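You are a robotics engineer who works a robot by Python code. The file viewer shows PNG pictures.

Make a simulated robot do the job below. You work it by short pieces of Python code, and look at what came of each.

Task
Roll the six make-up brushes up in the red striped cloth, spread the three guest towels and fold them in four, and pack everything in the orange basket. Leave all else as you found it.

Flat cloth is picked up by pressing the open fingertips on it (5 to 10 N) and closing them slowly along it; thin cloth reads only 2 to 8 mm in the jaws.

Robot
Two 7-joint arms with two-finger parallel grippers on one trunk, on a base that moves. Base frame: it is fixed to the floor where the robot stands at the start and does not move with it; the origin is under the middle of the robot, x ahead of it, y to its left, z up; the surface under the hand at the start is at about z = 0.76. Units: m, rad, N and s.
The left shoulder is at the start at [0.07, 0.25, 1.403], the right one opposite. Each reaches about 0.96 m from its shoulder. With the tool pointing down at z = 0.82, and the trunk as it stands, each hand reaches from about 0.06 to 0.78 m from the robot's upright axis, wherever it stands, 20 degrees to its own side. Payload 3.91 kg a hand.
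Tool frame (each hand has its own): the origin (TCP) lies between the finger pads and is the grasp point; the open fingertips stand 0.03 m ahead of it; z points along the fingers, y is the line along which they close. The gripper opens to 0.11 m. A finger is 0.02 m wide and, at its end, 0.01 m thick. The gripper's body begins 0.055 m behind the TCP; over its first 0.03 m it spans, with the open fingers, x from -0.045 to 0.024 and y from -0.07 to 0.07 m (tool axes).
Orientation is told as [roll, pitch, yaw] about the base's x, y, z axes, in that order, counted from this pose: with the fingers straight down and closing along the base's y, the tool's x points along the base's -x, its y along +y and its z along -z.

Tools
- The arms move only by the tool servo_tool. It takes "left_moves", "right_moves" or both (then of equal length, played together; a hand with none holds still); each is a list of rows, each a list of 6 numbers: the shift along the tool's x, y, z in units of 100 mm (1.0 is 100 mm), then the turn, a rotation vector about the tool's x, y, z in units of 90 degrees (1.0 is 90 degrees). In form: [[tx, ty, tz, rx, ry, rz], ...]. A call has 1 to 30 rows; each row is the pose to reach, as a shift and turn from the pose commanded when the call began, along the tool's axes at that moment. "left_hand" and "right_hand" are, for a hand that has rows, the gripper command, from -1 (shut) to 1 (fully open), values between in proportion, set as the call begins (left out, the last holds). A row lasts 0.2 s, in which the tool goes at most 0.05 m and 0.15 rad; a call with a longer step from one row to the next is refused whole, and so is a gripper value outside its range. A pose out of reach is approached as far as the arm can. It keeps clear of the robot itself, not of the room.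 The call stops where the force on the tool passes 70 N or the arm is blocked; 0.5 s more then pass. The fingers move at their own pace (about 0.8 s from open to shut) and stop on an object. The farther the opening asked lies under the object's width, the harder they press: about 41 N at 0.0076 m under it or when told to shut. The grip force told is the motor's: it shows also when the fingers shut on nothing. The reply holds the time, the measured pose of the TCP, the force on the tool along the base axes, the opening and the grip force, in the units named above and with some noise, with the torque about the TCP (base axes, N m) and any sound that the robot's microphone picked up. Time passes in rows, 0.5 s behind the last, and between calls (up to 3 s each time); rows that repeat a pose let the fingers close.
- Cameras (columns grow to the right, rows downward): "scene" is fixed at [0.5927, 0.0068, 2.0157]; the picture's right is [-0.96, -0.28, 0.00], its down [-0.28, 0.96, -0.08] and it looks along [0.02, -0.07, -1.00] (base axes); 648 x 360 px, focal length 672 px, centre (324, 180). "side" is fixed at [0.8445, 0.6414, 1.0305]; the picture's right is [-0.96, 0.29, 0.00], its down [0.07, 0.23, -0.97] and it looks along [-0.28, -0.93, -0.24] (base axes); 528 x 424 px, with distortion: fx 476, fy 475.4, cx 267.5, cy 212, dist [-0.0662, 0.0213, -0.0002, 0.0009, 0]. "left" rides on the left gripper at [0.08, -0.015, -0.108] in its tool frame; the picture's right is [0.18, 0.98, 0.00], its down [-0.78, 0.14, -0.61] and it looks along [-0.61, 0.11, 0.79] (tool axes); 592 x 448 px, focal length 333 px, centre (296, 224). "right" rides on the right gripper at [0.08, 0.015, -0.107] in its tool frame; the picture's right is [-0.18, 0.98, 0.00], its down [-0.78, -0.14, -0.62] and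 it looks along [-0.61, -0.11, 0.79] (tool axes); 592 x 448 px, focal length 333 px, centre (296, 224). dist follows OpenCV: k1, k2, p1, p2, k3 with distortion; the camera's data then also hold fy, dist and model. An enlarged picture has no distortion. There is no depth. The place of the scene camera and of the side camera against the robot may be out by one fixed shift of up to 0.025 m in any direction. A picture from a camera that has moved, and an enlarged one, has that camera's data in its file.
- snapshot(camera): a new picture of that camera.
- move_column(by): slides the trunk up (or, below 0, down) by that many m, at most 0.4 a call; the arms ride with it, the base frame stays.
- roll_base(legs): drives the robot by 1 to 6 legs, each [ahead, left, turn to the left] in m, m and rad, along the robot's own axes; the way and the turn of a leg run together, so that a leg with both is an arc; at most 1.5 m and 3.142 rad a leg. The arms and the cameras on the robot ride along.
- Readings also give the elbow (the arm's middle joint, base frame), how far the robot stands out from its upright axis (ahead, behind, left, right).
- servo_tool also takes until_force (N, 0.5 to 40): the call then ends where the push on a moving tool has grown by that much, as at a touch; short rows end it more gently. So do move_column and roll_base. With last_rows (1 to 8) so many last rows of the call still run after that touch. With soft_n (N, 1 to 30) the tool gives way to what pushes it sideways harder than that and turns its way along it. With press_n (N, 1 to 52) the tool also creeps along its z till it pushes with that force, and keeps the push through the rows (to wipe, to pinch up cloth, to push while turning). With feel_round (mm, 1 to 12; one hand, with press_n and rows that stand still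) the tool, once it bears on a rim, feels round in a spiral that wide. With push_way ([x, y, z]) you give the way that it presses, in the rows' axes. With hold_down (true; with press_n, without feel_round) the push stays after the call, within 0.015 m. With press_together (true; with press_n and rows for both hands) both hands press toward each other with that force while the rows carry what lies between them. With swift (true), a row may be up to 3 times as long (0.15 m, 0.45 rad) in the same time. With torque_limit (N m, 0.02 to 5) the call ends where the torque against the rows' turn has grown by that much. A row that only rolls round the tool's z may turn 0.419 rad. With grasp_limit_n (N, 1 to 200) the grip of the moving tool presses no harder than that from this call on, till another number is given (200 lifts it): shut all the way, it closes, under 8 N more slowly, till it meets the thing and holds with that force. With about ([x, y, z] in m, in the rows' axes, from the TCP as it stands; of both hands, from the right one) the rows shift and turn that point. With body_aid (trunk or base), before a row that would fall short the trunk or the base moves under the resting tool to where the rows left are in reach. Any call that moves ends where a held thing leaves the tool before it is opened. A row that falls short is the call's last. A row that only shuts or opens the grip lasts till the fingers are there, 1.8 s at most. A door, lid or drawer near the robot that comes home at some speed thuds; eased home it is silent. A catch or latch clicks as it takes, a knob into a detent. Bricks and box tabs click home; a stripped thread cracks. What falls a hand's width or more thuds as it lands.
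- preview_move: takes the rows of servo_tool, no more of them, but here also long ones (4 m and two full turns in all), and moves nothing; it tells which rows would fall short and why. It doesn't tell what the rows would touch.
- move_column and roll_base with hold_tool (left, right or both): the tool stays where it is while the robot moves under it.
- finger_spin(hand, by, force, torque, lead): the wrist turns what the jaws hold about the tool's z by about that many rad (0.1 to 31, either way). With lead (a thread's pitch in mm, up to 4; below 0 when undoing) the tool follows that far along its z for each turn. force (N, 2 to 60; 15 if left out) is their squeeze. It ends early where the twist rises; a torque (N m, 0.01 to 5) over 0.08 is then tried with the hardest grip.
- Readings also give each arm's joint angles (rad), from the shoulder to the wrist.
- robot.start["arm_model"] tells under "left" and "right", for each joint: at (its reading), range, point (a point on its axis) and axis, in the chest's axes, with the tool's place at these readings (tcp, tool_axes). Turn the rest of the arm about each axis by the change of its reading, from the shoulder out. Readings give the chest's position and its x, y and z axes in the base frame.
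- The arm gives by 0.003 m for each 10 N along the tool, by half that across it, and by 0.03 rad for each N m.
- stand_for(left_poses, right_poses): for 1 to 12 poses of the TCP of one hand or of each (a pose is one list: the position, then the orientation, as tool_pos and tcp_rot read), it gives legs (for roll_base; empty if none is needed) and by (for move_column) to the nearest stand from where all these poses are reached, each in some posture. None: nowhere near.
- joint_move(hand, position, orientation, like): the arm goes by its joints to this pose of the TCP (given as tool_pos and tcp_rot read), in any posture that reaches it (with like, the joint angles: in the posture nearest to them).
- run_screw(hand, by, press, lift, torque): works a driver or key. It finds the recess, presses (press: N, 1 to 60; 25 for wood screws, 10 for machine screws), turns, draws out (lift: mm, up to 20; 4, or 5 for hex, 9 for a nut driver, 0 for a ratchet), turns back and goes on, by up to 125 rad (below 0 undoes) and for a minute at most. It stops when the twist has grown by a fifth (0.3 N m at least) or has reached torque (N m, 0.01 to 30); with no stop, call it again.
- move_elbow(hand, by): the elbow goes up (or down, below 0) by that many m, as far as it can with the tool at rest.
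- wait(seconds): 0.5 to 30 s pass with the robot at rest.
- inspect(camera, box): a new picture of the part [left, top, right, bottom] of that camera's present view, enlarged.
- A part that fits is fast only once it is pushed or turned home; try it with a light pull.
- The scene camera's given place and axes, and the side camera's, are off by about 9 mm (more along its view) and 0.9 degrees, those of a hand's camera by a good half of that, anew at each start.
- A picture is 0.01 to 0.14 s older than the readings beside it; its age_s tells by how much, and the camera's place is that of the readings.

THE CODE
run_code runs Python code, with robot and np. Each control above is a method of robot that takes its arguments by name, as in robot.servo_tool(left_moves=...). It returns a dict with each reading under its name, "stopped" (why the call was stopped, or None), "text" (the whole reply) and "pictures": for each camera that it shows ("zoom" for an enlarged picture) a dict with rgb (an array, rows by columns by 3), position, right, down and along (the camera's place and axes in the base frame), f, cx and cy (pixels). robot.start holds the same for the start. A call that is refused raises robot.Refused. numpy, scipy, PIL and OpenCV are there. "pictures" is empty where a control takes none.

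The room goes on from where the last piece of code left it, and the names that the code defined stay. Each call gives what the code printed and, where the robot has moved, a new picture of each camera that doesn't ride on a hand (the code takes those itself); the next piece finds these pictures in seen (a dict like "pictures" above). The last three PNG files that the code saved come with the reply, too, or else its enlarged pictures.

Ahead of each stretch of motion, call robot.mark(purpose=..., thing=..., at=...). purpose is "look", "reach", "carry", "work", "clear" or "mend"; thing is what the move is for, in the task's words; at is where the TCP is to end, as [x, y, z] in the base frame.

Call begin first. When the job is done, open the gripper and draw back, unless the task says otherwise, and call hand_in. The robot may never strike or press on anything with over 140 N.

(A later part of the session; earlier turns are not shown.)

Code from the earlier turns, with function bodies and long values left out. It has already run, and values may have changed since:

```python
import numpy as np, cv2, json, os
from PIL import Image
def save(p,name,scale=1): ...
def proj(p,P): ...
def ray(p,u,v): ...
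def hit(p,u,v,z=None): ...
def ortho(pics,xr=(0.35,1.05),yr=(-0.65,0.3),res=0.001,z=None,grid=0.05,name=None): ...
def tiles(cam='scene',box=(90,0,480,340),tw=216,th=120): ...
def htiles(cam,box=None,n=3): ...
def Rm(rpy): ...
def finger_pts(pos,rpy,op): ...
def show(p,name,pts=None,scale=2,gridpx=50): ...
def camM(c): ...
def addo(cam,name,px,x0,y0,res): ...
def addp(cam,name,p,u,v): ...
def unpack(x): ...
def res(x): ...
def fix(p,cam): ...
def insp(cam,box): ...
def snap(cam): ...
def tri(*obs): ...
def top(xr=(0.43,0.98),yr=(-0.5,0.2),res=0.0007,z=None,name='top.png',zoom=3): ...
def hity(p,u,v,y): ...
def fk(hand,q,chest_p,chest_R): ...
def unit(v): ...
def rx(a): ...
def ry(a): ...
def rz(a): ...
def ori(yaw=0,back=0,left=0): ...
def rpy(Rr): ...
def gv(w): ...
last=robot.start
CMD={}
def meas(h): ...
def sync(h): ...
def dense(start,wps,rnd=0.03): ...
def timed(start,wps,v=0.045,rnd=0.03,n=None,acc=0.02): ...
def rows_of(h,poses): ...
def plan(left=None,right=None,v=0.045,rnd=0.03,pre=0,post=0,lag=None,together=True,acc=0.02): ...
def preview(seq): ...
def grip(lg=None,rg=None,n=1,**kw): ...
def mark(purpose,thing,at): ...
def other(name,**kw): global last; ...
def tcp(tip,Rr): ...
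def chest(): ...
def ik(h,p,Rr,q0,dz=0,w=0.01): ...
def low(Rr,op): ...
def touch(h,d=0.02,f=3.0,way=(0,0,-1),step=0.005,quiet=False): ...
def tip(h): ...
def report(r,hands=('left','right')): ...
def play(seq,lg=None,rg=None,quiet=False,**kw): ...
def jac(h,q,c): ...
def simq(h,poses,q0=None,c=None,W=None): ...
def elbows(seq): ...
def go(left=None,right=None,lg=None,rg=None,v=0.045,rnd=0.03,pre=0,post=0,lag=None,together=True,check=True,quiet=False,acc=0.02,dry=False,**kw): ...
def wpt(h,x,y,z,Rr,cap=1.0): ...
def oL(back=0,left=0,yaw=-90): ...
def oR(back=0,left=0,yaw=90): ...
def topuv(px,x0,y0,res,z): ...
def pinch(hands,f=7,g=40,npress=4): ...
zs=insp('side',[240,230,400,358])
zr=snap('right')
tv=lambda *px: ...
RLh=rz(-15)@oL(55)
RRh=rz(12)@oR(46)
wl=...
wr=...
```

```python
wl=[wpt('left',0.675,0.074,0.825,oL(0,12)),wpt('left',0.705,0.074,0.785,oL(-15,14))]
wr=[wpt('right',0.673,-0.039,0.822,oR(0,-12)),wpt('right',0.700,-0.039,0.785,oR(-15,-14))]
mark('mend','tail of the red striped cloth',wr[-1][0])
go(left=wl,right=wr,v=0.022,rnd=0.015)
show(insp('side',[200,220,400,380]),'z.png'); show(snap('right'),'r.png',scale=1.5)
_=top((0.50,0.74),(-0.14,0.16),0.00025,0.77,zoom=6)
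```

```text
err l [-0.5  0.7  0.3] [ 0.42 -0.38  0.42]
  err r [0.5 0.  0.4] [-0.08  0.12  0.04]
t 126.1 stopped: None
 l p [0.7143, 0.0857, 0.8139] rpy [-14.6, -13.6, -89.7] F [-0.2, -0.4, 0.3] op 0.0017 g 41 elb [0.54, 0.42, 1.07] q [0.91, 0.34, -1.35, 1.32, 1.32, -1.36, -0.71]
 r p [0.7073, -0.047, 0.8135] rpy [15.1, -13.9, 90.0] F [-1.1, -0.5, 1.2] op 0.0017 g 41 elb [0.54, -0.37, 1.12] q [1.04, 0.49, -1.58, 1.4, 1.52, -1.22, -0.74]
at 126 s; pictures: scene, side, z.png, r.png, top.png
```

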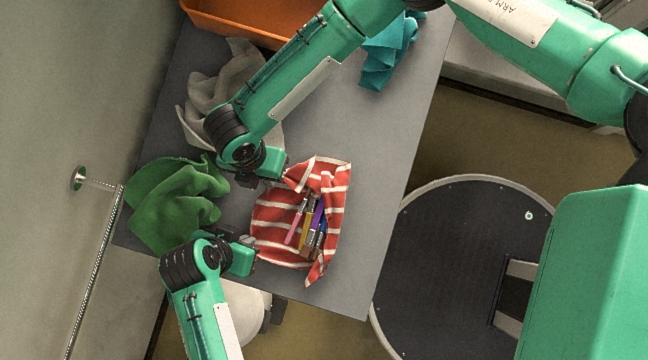

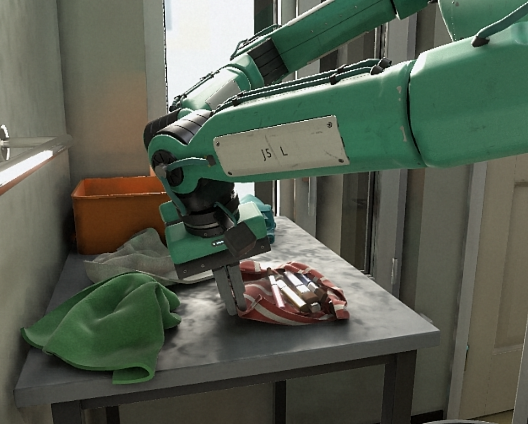

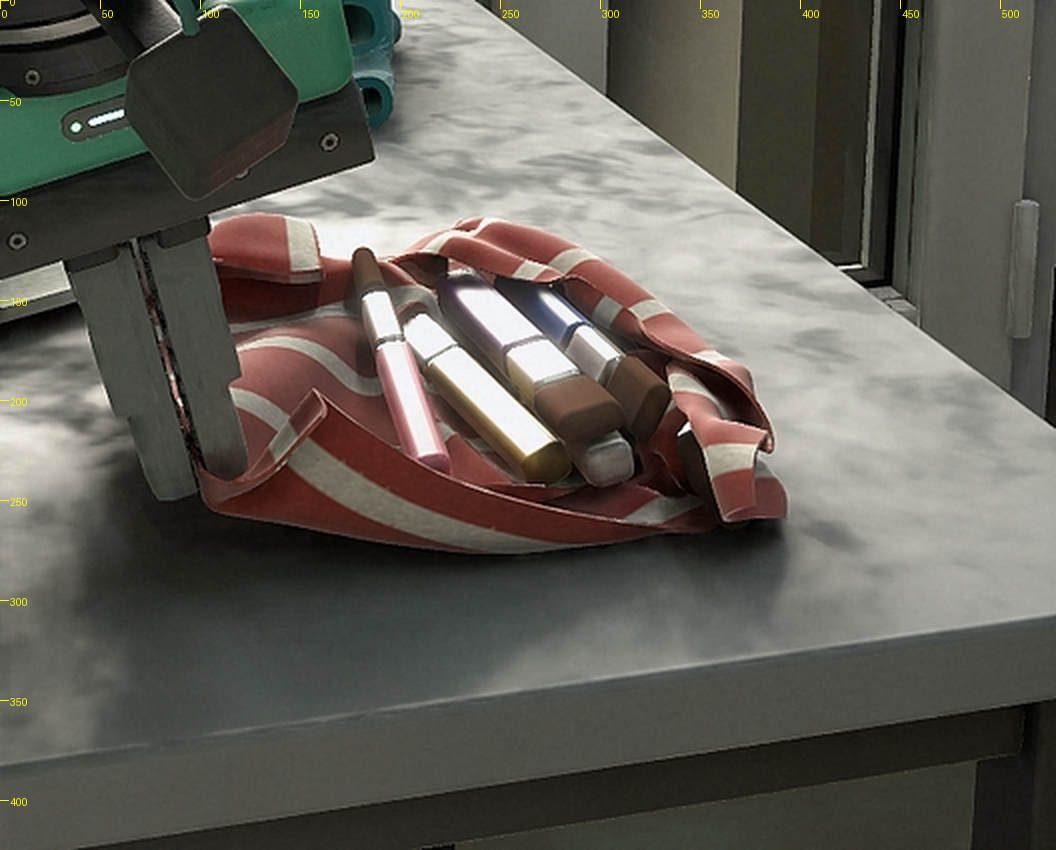

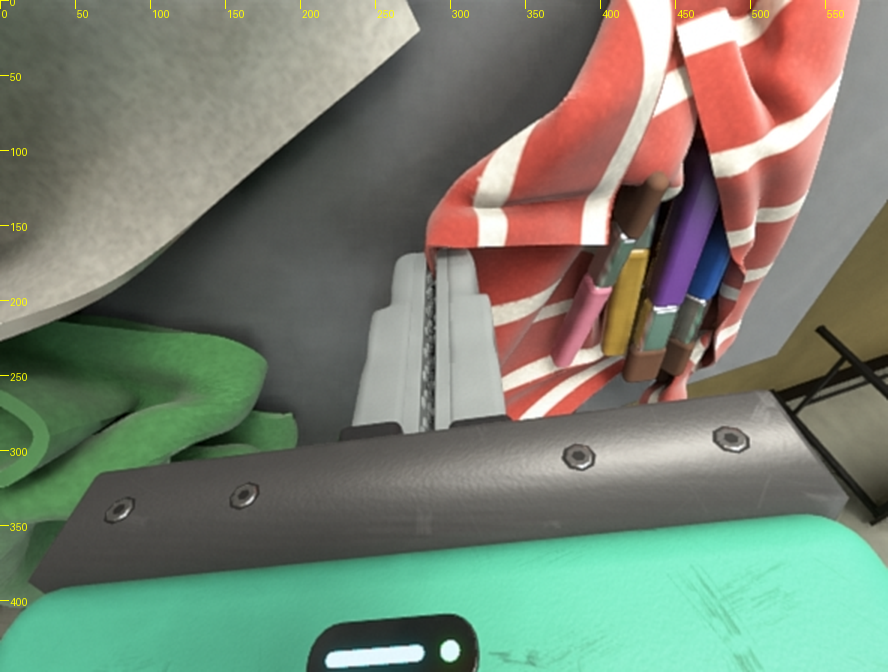

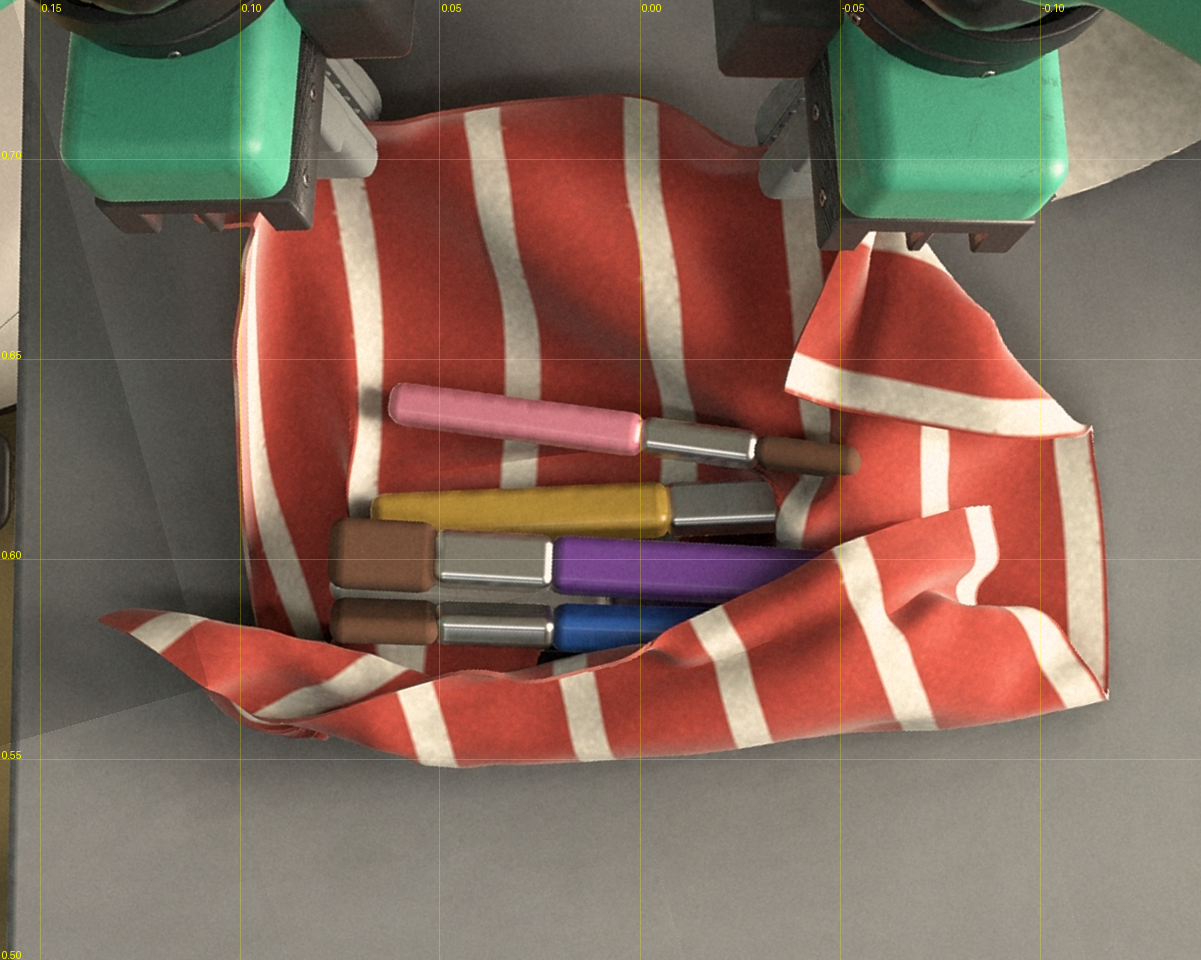

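```python
mark('mend','red striped cloth',[0.68,-0.13,0.87])
go(left=[wpt('left',0.709,0.074,0.772,oL(-25,12))],right=[wpt('right',0.704,-0.039,0.772,oR(-25,-12))],v=0.02,quiet=True)
grip(lg=0.018,rg=0.018,quiet=True)
pL,RLc=CMD['left']; pR,RRc=CMD['right']
go(left=[(pL+[0.016,0.004,0.022],RLc),wpt('left',0.70,0.10,0.83,oL(-5,12)),wpt('left',0.64,0.155,0.83,oL(0,12))],
   right=[(pR+[0.016,-0.004,0.022],RRc),wpt('right',0.70,-0.07,0.83,oR(-5,-12)),wpt('right',0.655,-0.125,0.83,oR(0,-12))],rnd=0.015)
_=top((0.52,0.74),(-0.14,0.16),0.00025,0.77,zoom=6)
zs=insp('side',[220,240,380,368]); show(zs,'z.png')
Image.fromarray(np.hstack([insp('left',[60,0,420,272])['rgb'],insp('right',[180,0,540,272])['rgb']])).save('lr.png')
```

```text
err l [-0.7 -0.4 -0. ] [0.6  0.11 0.19]
  err r [-0.2  0.4 -0.3] [ 0.09  0.22 -0.17]
t 130.3 stopped: None
 l p [0.6413, 0.1648, 0.8598] rpy [-0.1, -11.4, -89.8] F [-0.3, -0.5, 0.3] op 0.0179 g 0 elb [0.48, 0.53, 1.1] q [0.87, 0.68, -1.39, 1.87, 1.05, -1.28, -0.4]
 r p [0.6538, -0.1318, 0.859] rpy [0.2, -12.1, 89.8] F [-0.8, -0.4, 0.6] op 0.0176 g 0 elb [0.48, -0.48, 1.16] q [1.07, 0.82, -1.63, 1.86, 1.21, -1.09, -0.49]
at 130 s; pictures: scene, side, top.png, z.png, lr.png
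```

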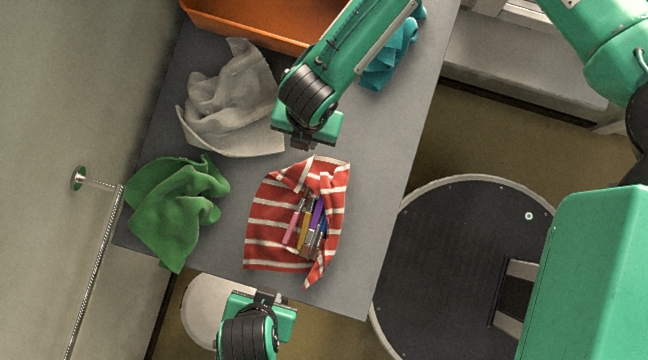

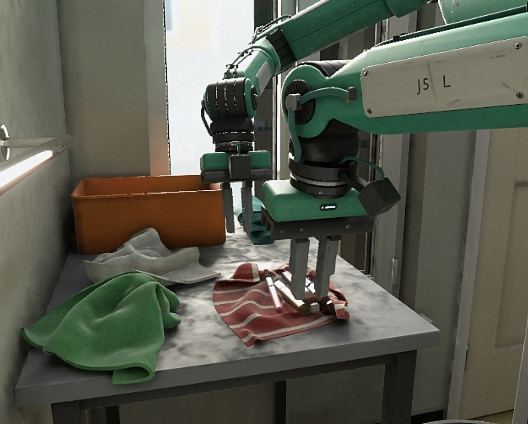

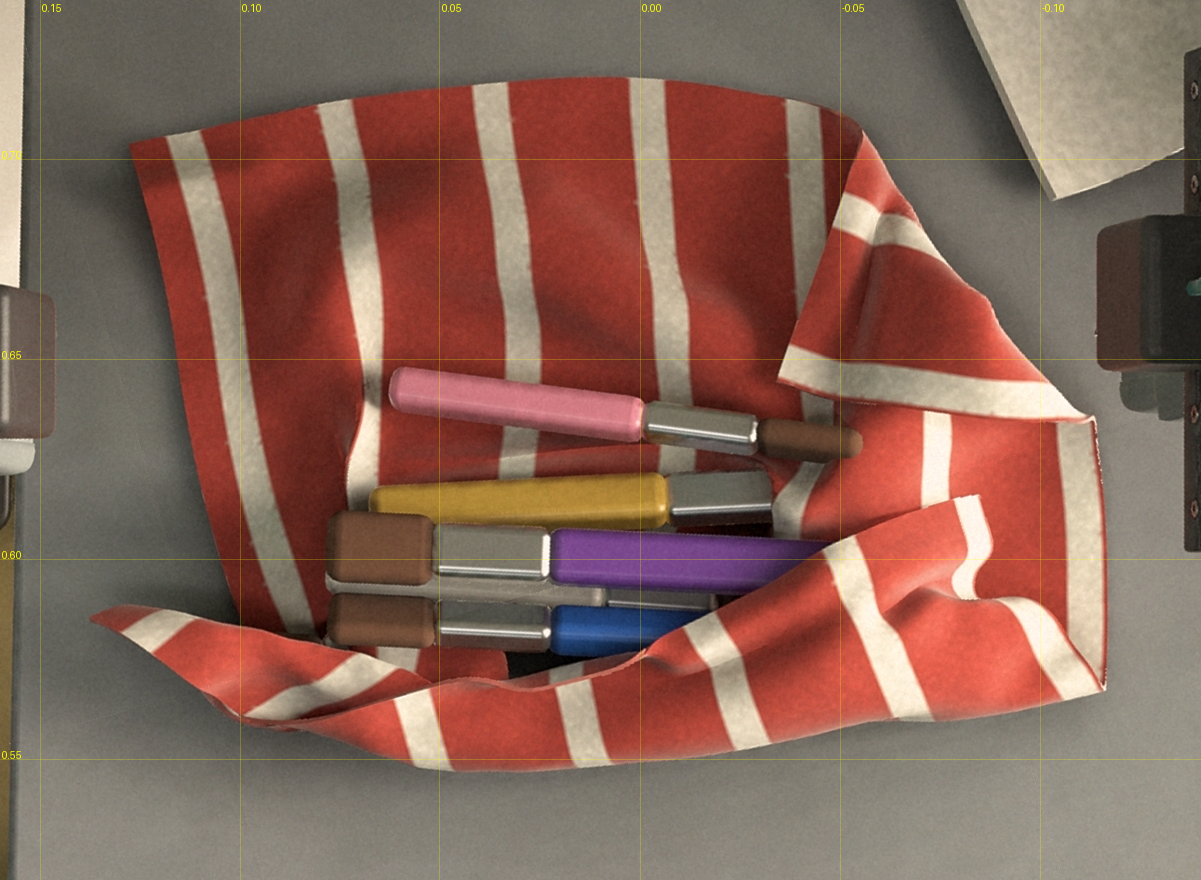

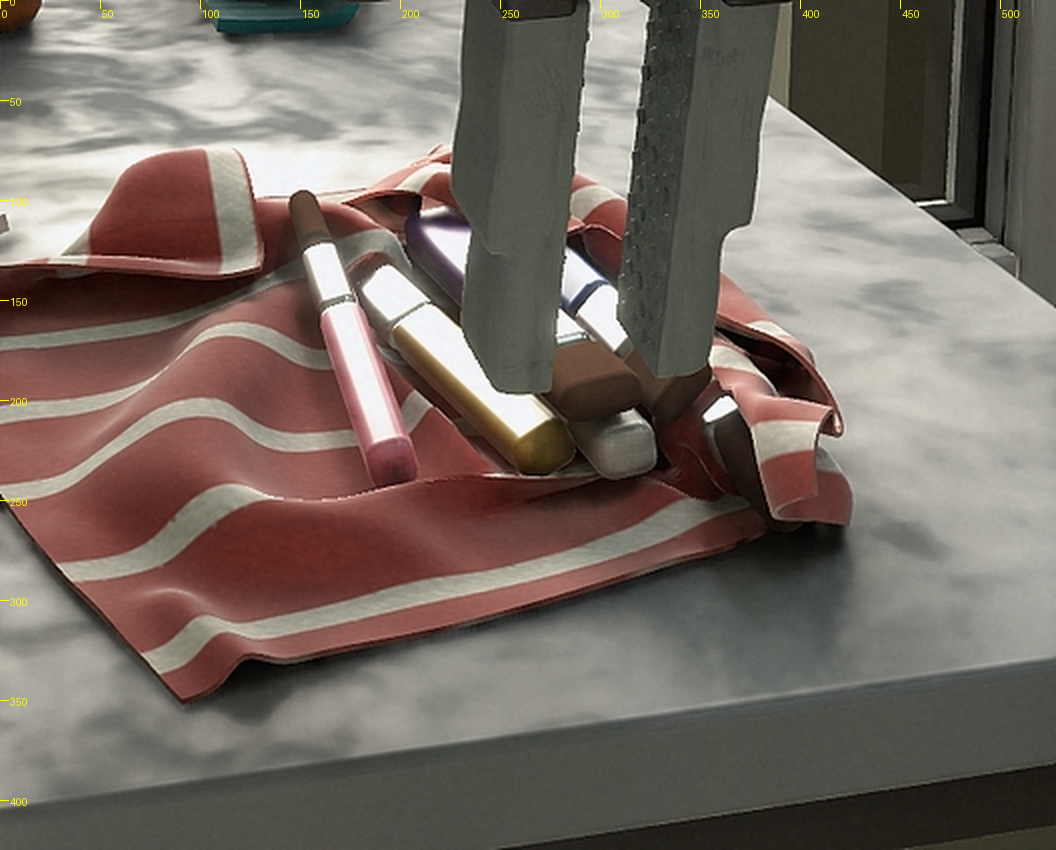

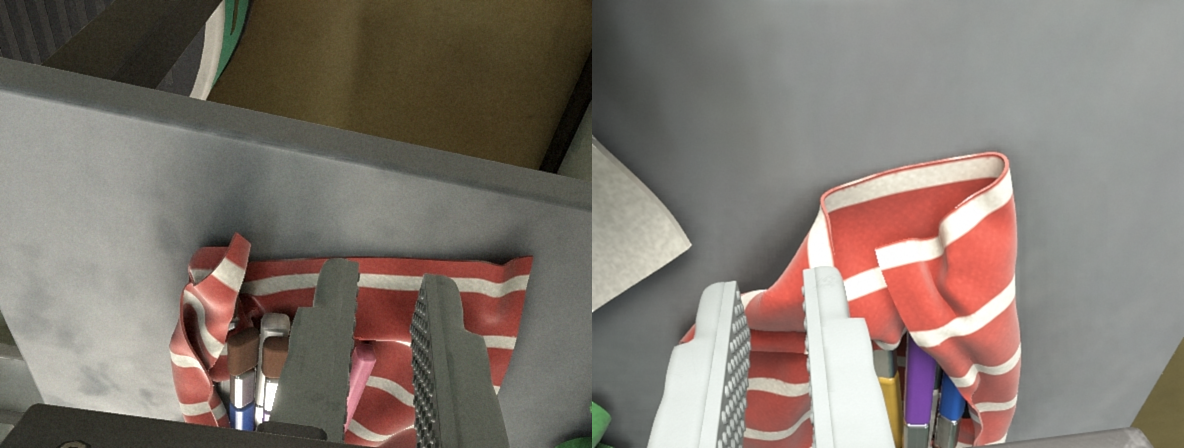

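```python
tv=lambda *px: topuv(px,0.74,0.16,0.00025,0.77)
for n,a,b in[('pink end',tv(393,386),(zs,196,222)),('pink ferr',tv(643,421),(zs,171,150)),('pink head',tv(757,436),(zs,158,121)),('yel end',tv(372,507),(zs,272,220)),('yel ferr',tv(668,498),(zs,205,156)),('white end',tv(328,583),(zs,310,218)),('purple head end',tv(329,547),(zs,298,194)),('purple ferr',tv(435,550),(zs,280,171)),('blue ferr',tv(436,622),(zs,312,172))]:
    print(n,tri(a,b))
_=top((0.54,0.66),(-0.07,0.11),0.00015,0.78,zoom=6)
show(insp('left',[130,160,260,260]),'l.png'); show(insp('side',[290,280,355,330]),'z.png')
```

```text
pink end (array([0.6434, 0.0617, 0.7727]), np.float64(0.0))
pink ferr (array([ 6.346e-01, -7.000e-04,  7.792e-01]), np.float64(0.0003))
pink head (array([ 0.6315, -0.0291,  0.7823]), np.float64(0.0011))
yel end (array([0.6127, 0.0672, 0.772 ]), np.float64(0.0004))
yel ferr (array([ 0.6161, -0.0071,  0.7717]), np.float64(0.0007))
white end (array([0.5966, 0.0768, 0.7748]), np.float64(0.0027))
purple head end (array([0.6038, 0.0766, 0.7862]), np.float64(0.001))
purple ferr (array([0.6024, 0.0508, 0.7857]), np.float64(0.0003))
blue ferr (array([0.586, 0.05 , 0.783]), np.float64(0.0017))
at 130 s; pictures: top.png, l.png, z.png
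```

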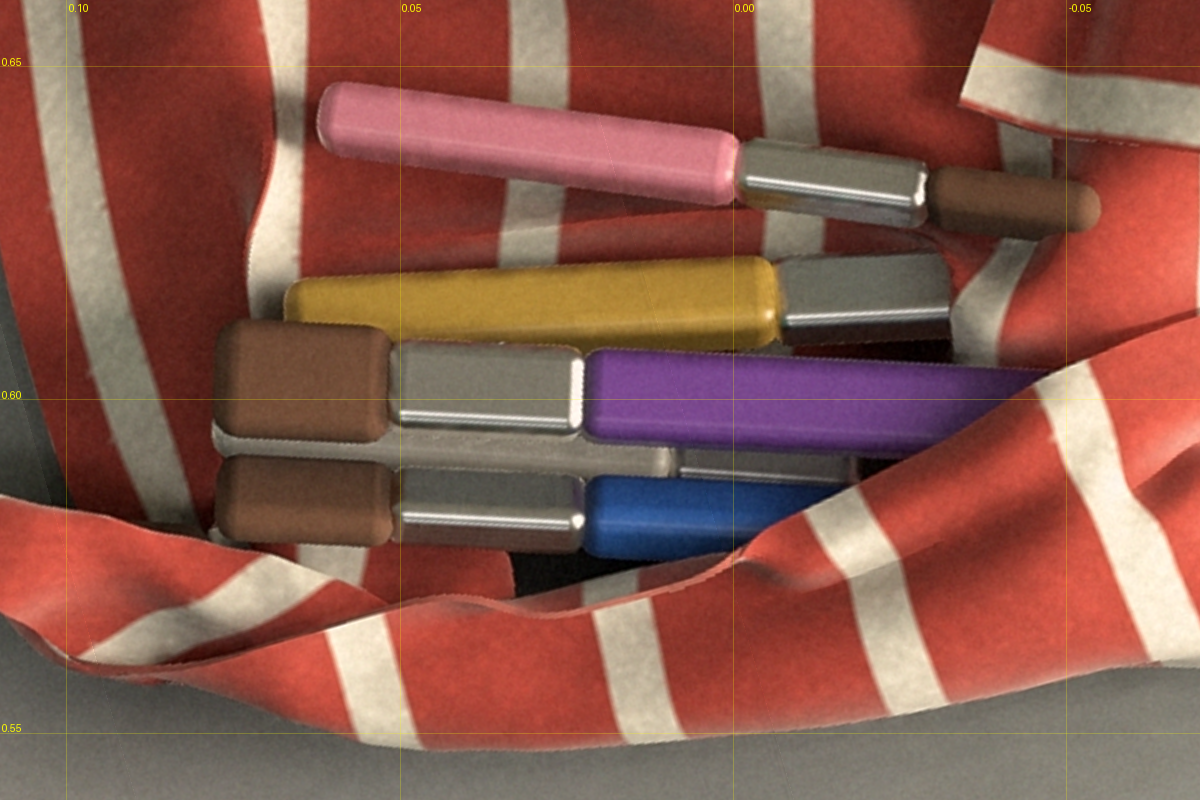

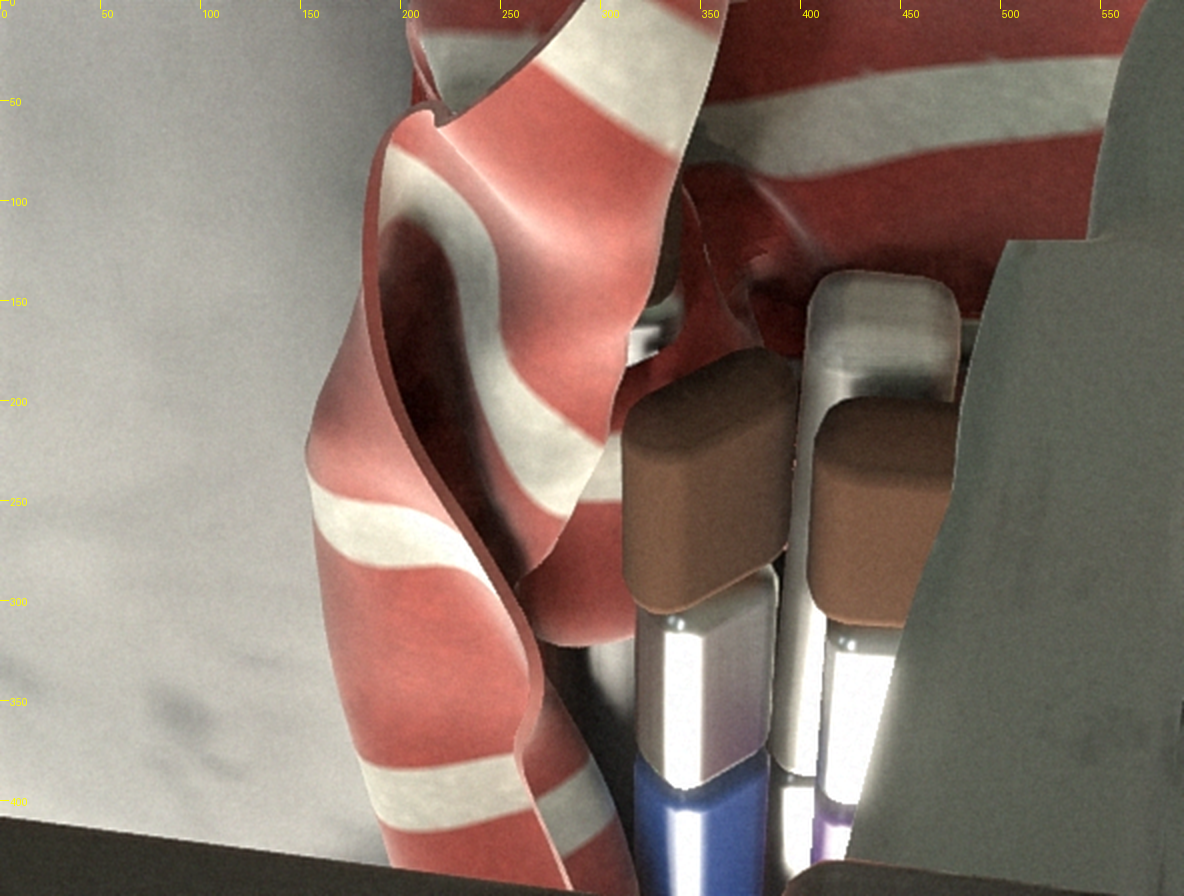

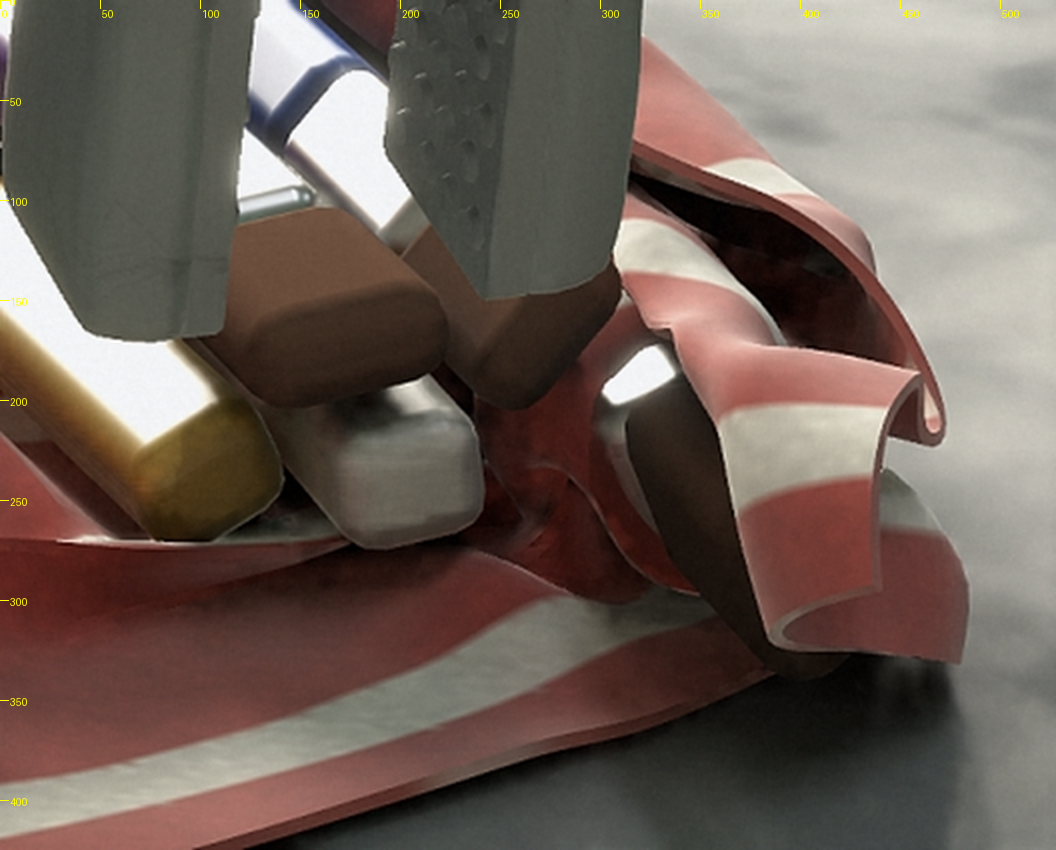

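```python
def pick(h,x,y,z,Rr,op,thing,via=(),up=0.035,f=20,purpose='mend',close=True):
    g=wpt(h,x,y,z,Rr,0.4); mark(purpose,thing,g[0])
    kw={h:list(via)+[(g[0]+[0,0,up],Rr),g],('lg' if h=='left' else 'rg'):op}
    go(rnd=0.015,until_force=None,**kw) if False else go(rnd=0.015,**kw)
    if close: grip(grasp_limit_n=f,**{('lg' if h=='left' else 'rg'):0})
Rk=ori(90-7.1,0,16)
pick('right',0.6375,0.016,0.7705,Rk,0.018,'pink make-up brush',via=[wpt('right',0.645,-0.04,0.825,oR(0,5))])
p,Rr=CMD['right']
Rk2=ori(90,48,12)
w=[(p+[0,0,0.05],Rr),wpt('right',0.53,-0.15,0.815,ori(90,30,14)),wpt('right',0.495,-0.182,0.7765,Rk2,0.5)]
go(right=[w[0]],quiet=True)
show(snap('right'),'r.png',scale=1.5); show(insp('side',[220,200,380,328]),'z.png')
go(right=w[1:],dry=True)
```

```text
err r [0.7 0.9 0.3] [-0.06 -0.08 -0.03]
t 132.3 stopped: None
 r p [0.6372, 0.0242, 0.7996] rpy [-2.1, 15.9, 82.6] F [0.6, -0.1, -0.2] op 0.0176 g 0 elb [0.57, -0.27, 1.11] q [1.07, 0.22, -1.79, 1.53, 1.03, -1.53, 0.01]
  err r [-0.5 -0.8  0.3] [-0.09  0.15  0.02]
t 133.2 stopped: None
 r p [0.6367, 0.0234, 0.7999] rpy [-1.9, 16.0, 82.7] F [0.2, 0.2, -0.4] op 0.0092 g 24 elb [0.57, -0.27, 1.11] q [1.07, 0.22, -1.79, 1.54, 1.03, -1.54, 0.01]
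 extra {'left_mean force': [-0.14, -0.55, 0.48], 'right_mean force': [0.26, 0.12, -0.33]}
11 every row is in reach {'right': {'ymin': np.float64(-0.443), 'ymax': np.float64(-0.289), 'zmin': np.float64(1.099), 'end': array([ 0.48, -0.44,  1.1 ]), 'q': array([ 0.92,  0.69, -2.38,  2.16, -0.34, -1.71,  0.5 ]), 'margin': array([1.85, 0.68, 0.19, 0.27, 1.82, 0.3 , 2.51])}}
at 134 s; pictures: scene, side, r.png, z.png
```

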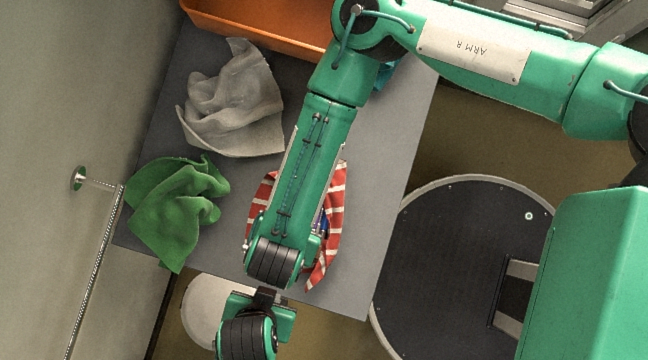

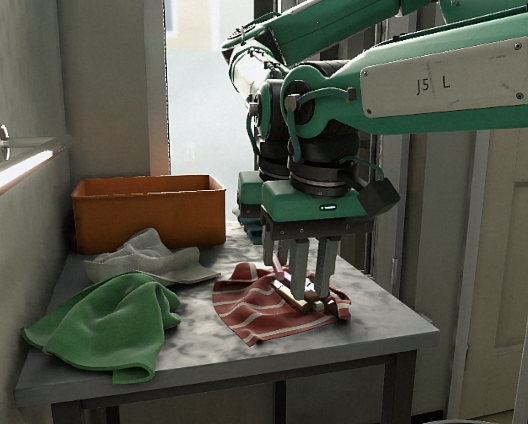

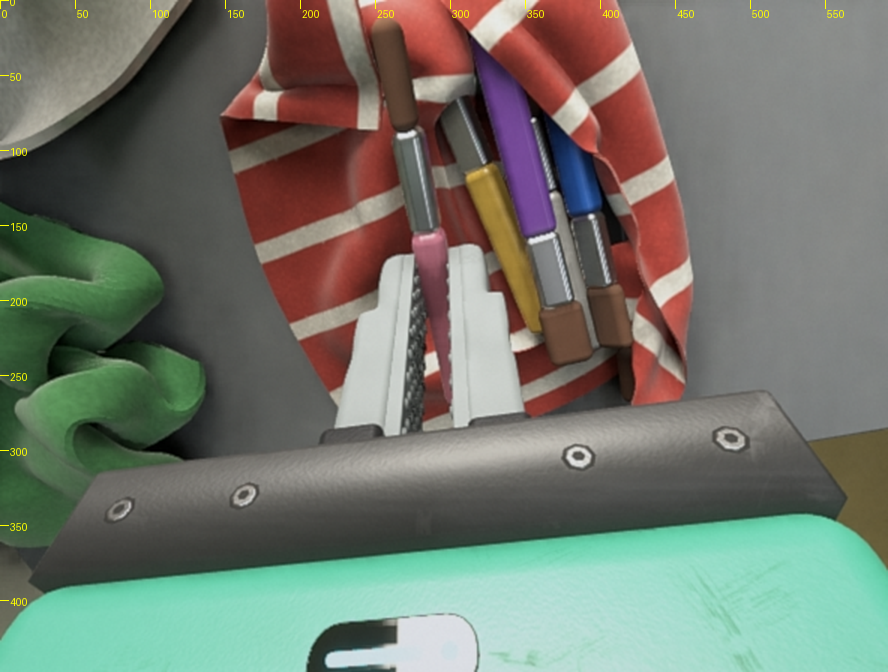

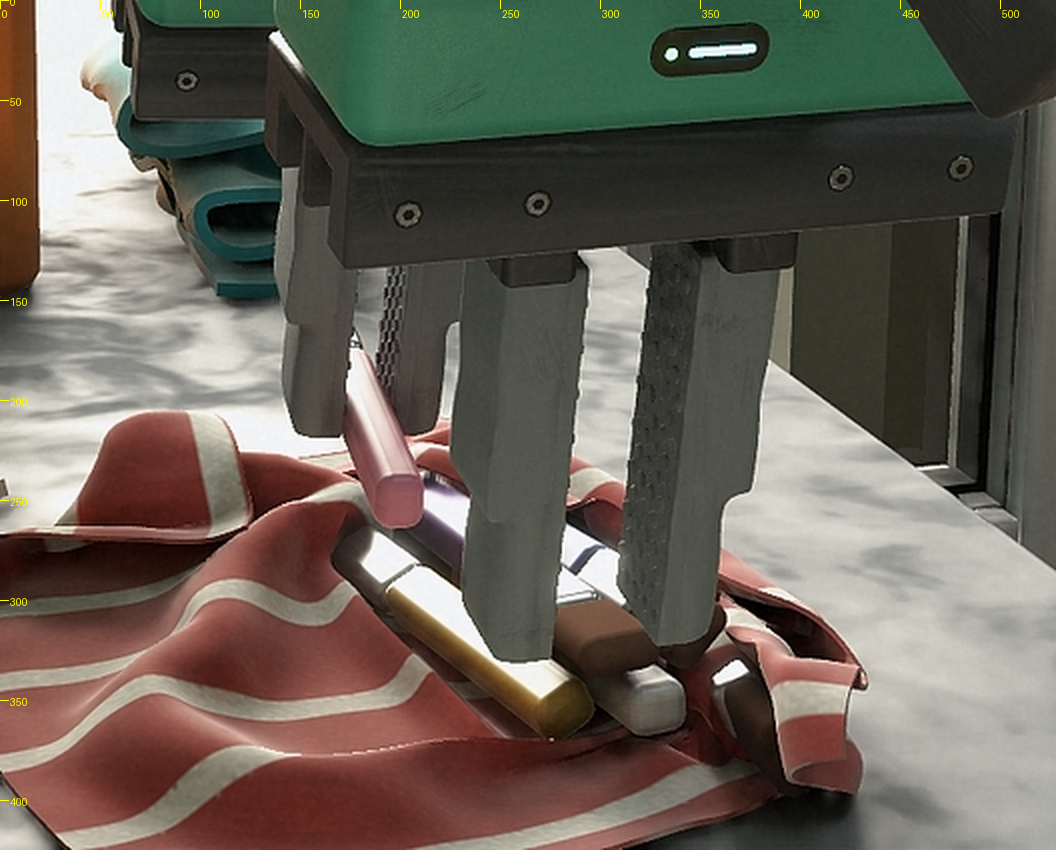

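```python
w=[wpt('right',0.53,-0.15,0.815,ori(90,30,12)),wpt('right',0.497,-0.182,0.7765,ori(90,48,10),0.5)]
mark('mend','pink make-up brush',w[-1][0])
go(right=w,quiet=True)
grip(rg=0.018,quiet=True)
p,Rr=CMD['right']
Rq=ori(90-2.5,0,5)
pick('right',0.6005,0.012,0.7795,Rq,0.020,'purple make-up brush',via=[(p+[-0.02,0.005,0.03],Rr),wpt('right',0.56,-0.06,0.83,oR(10,5))],close=False)
show(snap('right'),'r.png',scale=1.5); _=top((0.45,0.66),(-0.28,-0.06),0.0003,0.768,zoom=6)
```

```text
err r [ 0.8  0.2 -0.4] [ 0.12 -0.07  0.24]
t 141.4 stopped: None
 r p [0.6003, 0.0138, 0.809] rpy [-0.3, 4.9, 87.7] F [0.6, -0.1, 0.5] op 0.0210 g 0 elb [0.54, -0.33, 1.08] q [0.94, 0.37, -1.64, 1.74, 0.91, -1.48, -0.08]
at 142 s; pictures: scene, side, r.png, top.png
```

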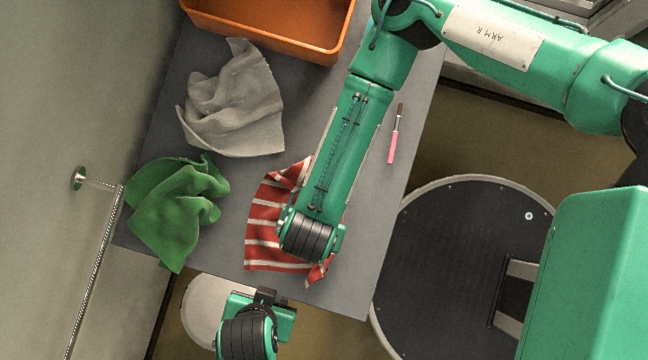

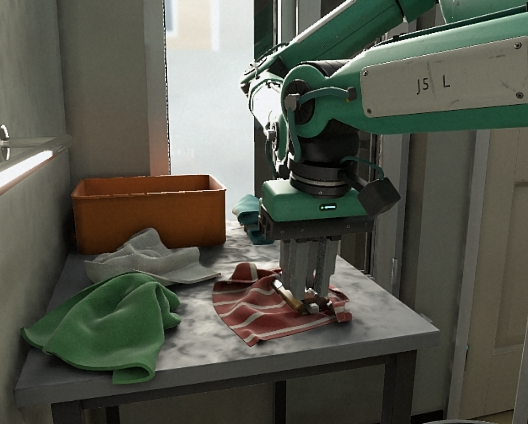

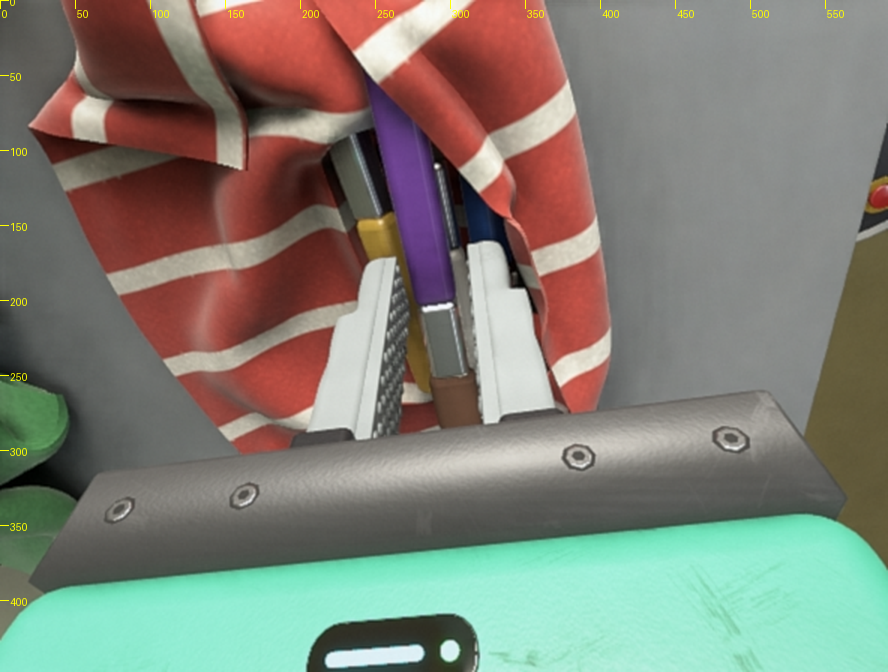

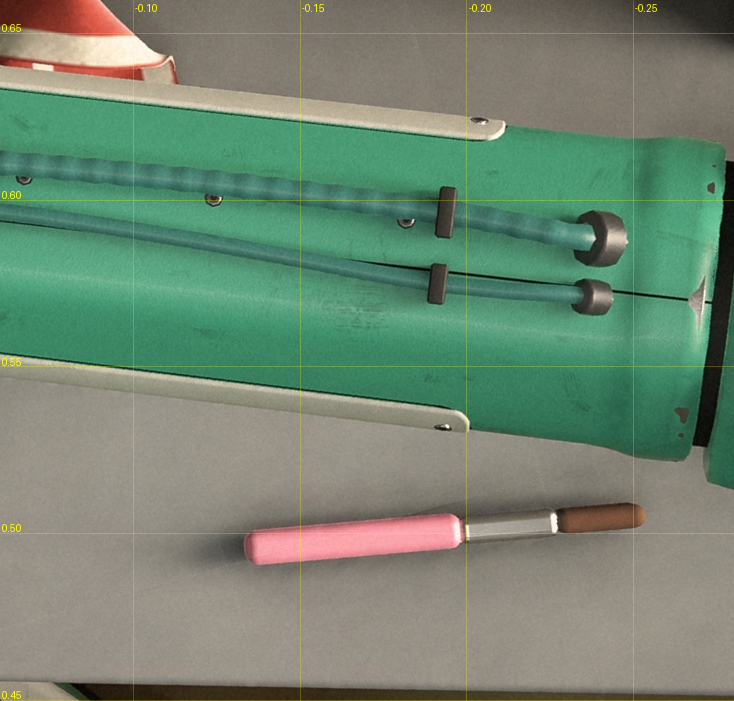

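```python
grip(rg=0,grasp_limit_n=20)
p,Rr=CMD['right']
def park(x,y,z,Rr,via,thing,op=0.020,h='right'):
    g=wpt(h,x,y,z,Rr,0.4); mark('mend',thing,g[0])
    go(rnd=0.015,quiet=True,**{h:list(via)+[(g[0]+[0,0.008,0.03],Rr),g]})
    grip(quiet=True,**{('lg' if h=='left' else 'rg'):op})
park(0.5295,-0.196,0.7665,ori(92,0,5),[(p+[0.004,0.010,0.010],Rr,0.5),(p+[0.004,0.012,0.05],Rr)],'purple make-up brush')
report(last,('right',))
_=top((0.54,0.66),(-0.07,0.11),0.00015,0.772,zoom=6); show(snap('right'),'r.png',scale=1.5); show(insp('left',[130,160,260,260]),'l.png')
```

```text
err r [-0.2 -0.3  0.2] [ 0.02  0.1  -0.07]
t 142.3 stopped: None
 r p [0.6001, 0.0135, 0.8092] rpy [-0.1, 5.0, 87.4] F [-0.2, -0.1, -0.3] op 0.0134 g 18 elb [0.54, -0.33, 1.08] q [0.93, 0.37, -1.64, 1.74, 0.92, -1.48, -0.08]
 extra {'left_mean force': [-0.25, -0.45, 0.37], 'right_mean force': [0.19, -0.03, -0.11]}
t 146.9 stopped: None
 r p [0.5294, -0.1942, 0.8003] rpy [0.0, 4.9, 92.1] F [0.0, -0.4, 0.2] op 0.0204 g 0 elb [0.43, -0.5, 1.14] q [0.88, 0.92, -1.72, 2.06, 0.8, -1.29, -0.27]
 extra {'left_mean force': [-0.27, -0.5, 0.18], 'right_mean force': [0.07, -0.04, -0.08]}
at 147 s; pictures: scene, side, top.png, r.png, l.png
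```

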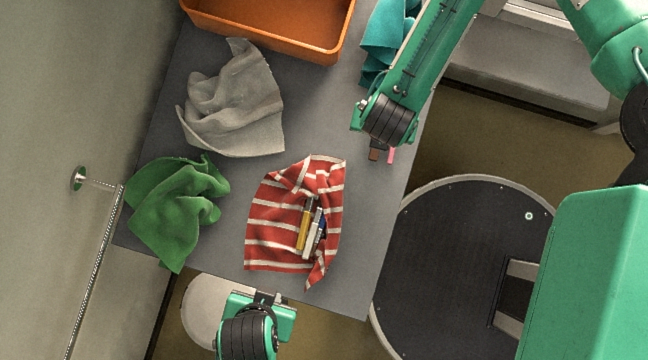

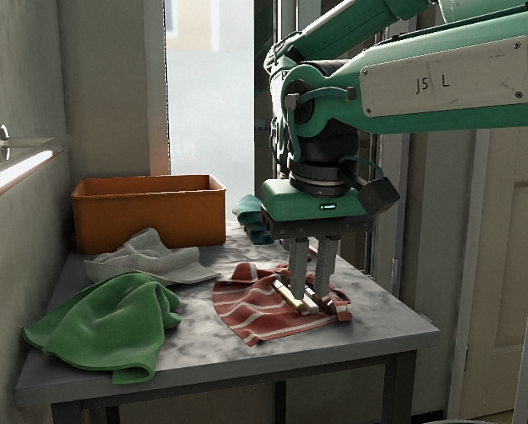

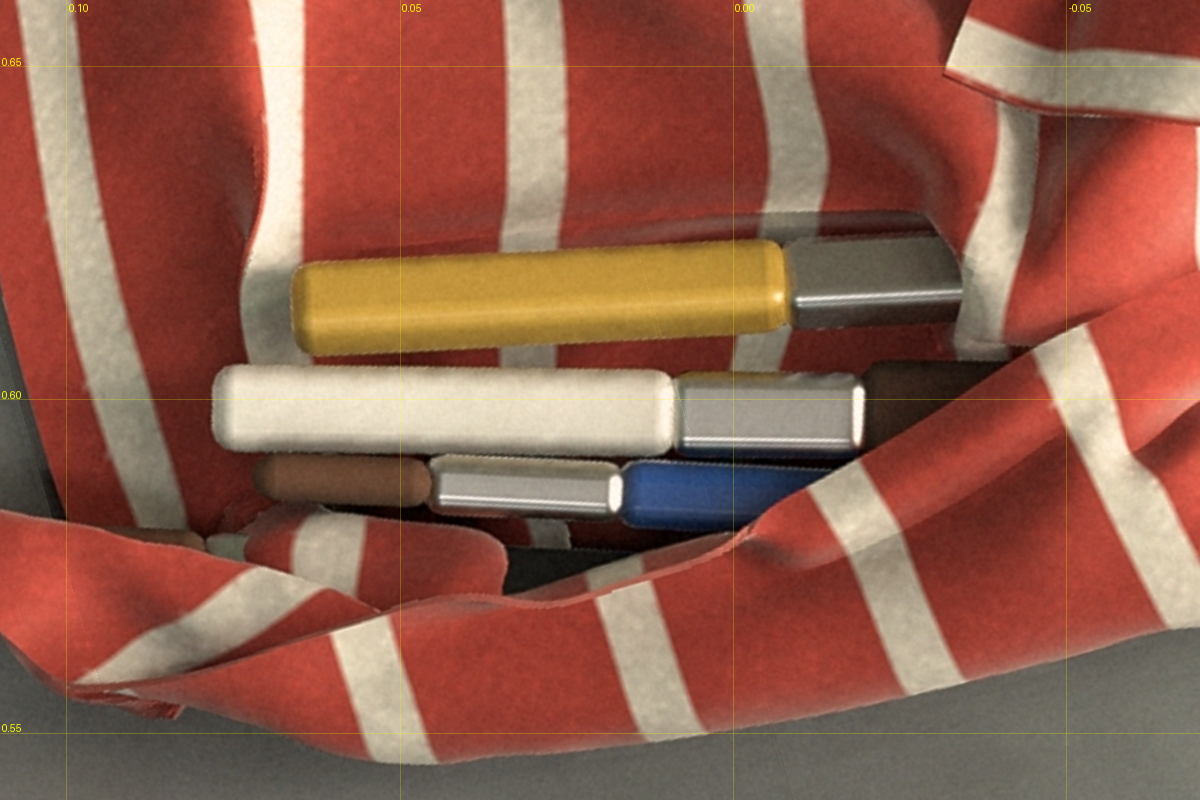

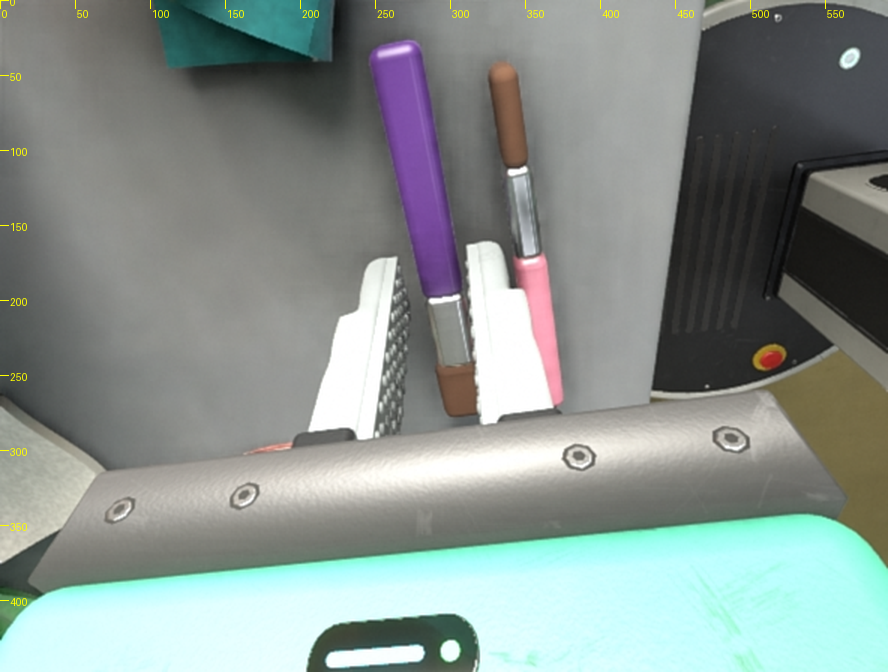

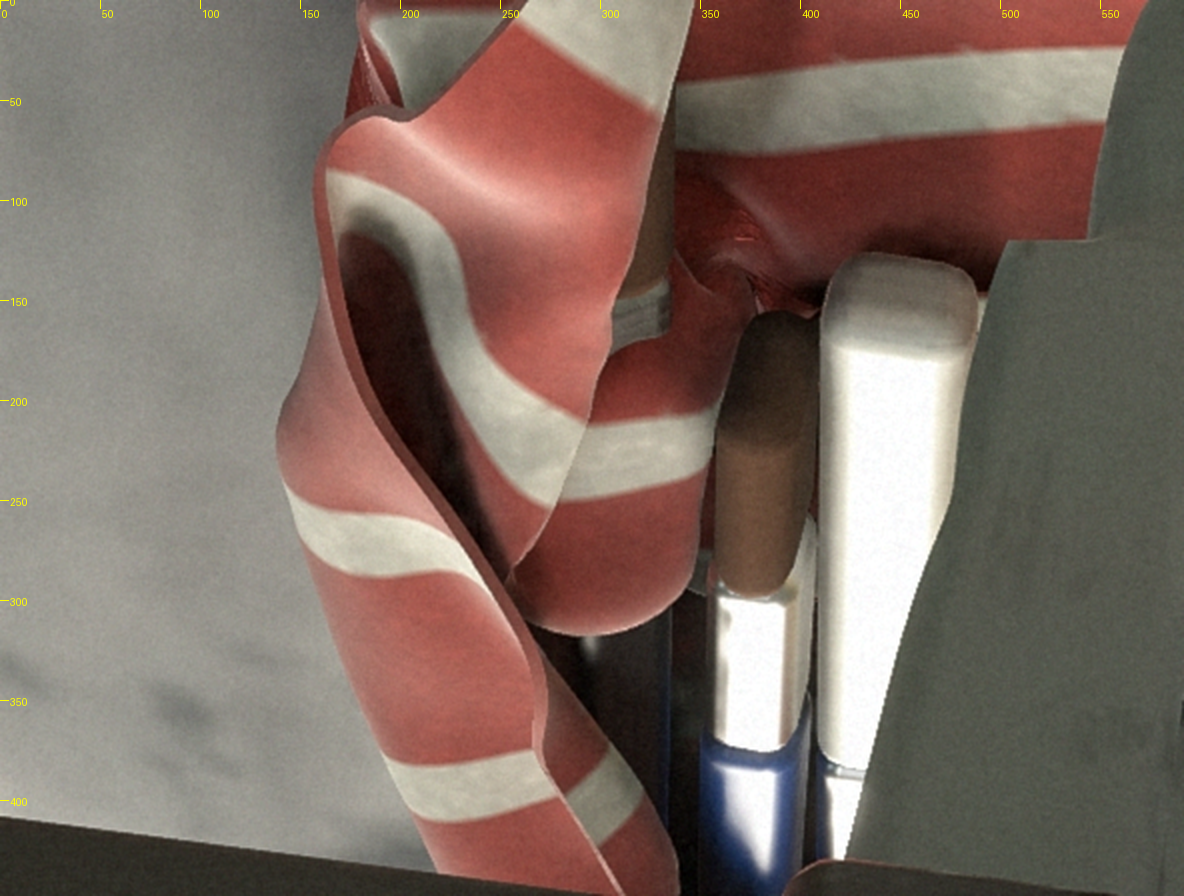

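```python
p,Rr=CMD['right']
mark('mend','yellow make-up brush',[0.620,0.045,0.806])
go(right=[(p+[0,0.005,0.04],Rr),wpt('right',0.624,-0.088,0.81,oR(0,-10)),wpt('right',0.624,-0.086,0.7655,oR(0,-10),0.4)],
   left=[wpt('left',0.622,0.06,0.815,oL(0,12)),wpt('left',0.620,0.042,0.781,oL(0,12),0.4)],rnd=0.012,lg=0.004,pre=0)
grip(rg=0.004,quiet=True) if False else None
r=play({'right':[CMD['right']]*4},press_n=5,hold_down=True)
r=play({'left':[CMD['left']]*4},press_n=2.5)
show(snap('left'),'l.png',scale=1.5); show(snap('right'),'r.png',scale=1.5)
```

```text
err l [ 0.7  0.5 -0.4] [ 0.43 -0.17  0.14]
  err r [-1.   0.5 -2.7] [-0.09 -0.    0.3 ]
t 149.4 stopped: None
 l p [0.6227, 0.0527, 0.8104] rpy [0.2, -11.6, -89.9] F [-0.1, -0.4, 0.4] op 0.0034 g 0 elb [0.5, 0.44, 1.05] q [0.81, 0.41, -1.45, 1.71, 0.91, -1.28, -0.28]
 r p [0.622, -0.0917, 0.7923] rpy [0.0, -9.9, 90.3] F [-0.4, -0.3, 3.2] op 0.0204 g 0 elb [0.48, -0.44, 1.1] q [0.9, 0.7, -1.6, 1.8, 1.01, -1.1, -0.39]
  err r [-1.   0.3 -2.8] [-0.09 -0.11  0.28]
t 150.4 stopped: None
 r p [0.622, -0.0919, 0.7922] rpy [-0.1, -9.9, 90.3] F [-0.7, 0.5, 4.4] op 0.0204 g 0 elb [0.48, -0.45, 1.1] q [0.9, 0.71, -1.6, 1.8, 1.01, -1.1, -0.39]
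 extra {'left_mean force': [-0.08, -0.46, 0.38], 'right_mean force': [-0.77, 0.06, 4.9], 'right_still pressing with': 5}
  err l [ 0.  -0.4 -2.4] [ 0.43 -0.17  0.14]
t 151.6 stopped: None
 l p [0.6227, 0.0523, 0.808] rpy [0.2, -11.6, -89.9] F [-0.1, -0.4, 0.4] op 0.0034 g 0 elb [0.5, 0.44, 1.05] q [0.81, 0.41, -1.45, 1.71, 0.9, -1.27, -0.28]
 extra {'left_mean force': [-0.08, -0.43, 0.35], 'right_mean force': [-0.66, -0.22, 4.86], 'right_still pressing with': 5}
at 152 s; pictures: scene, side, l.png, r.png
```

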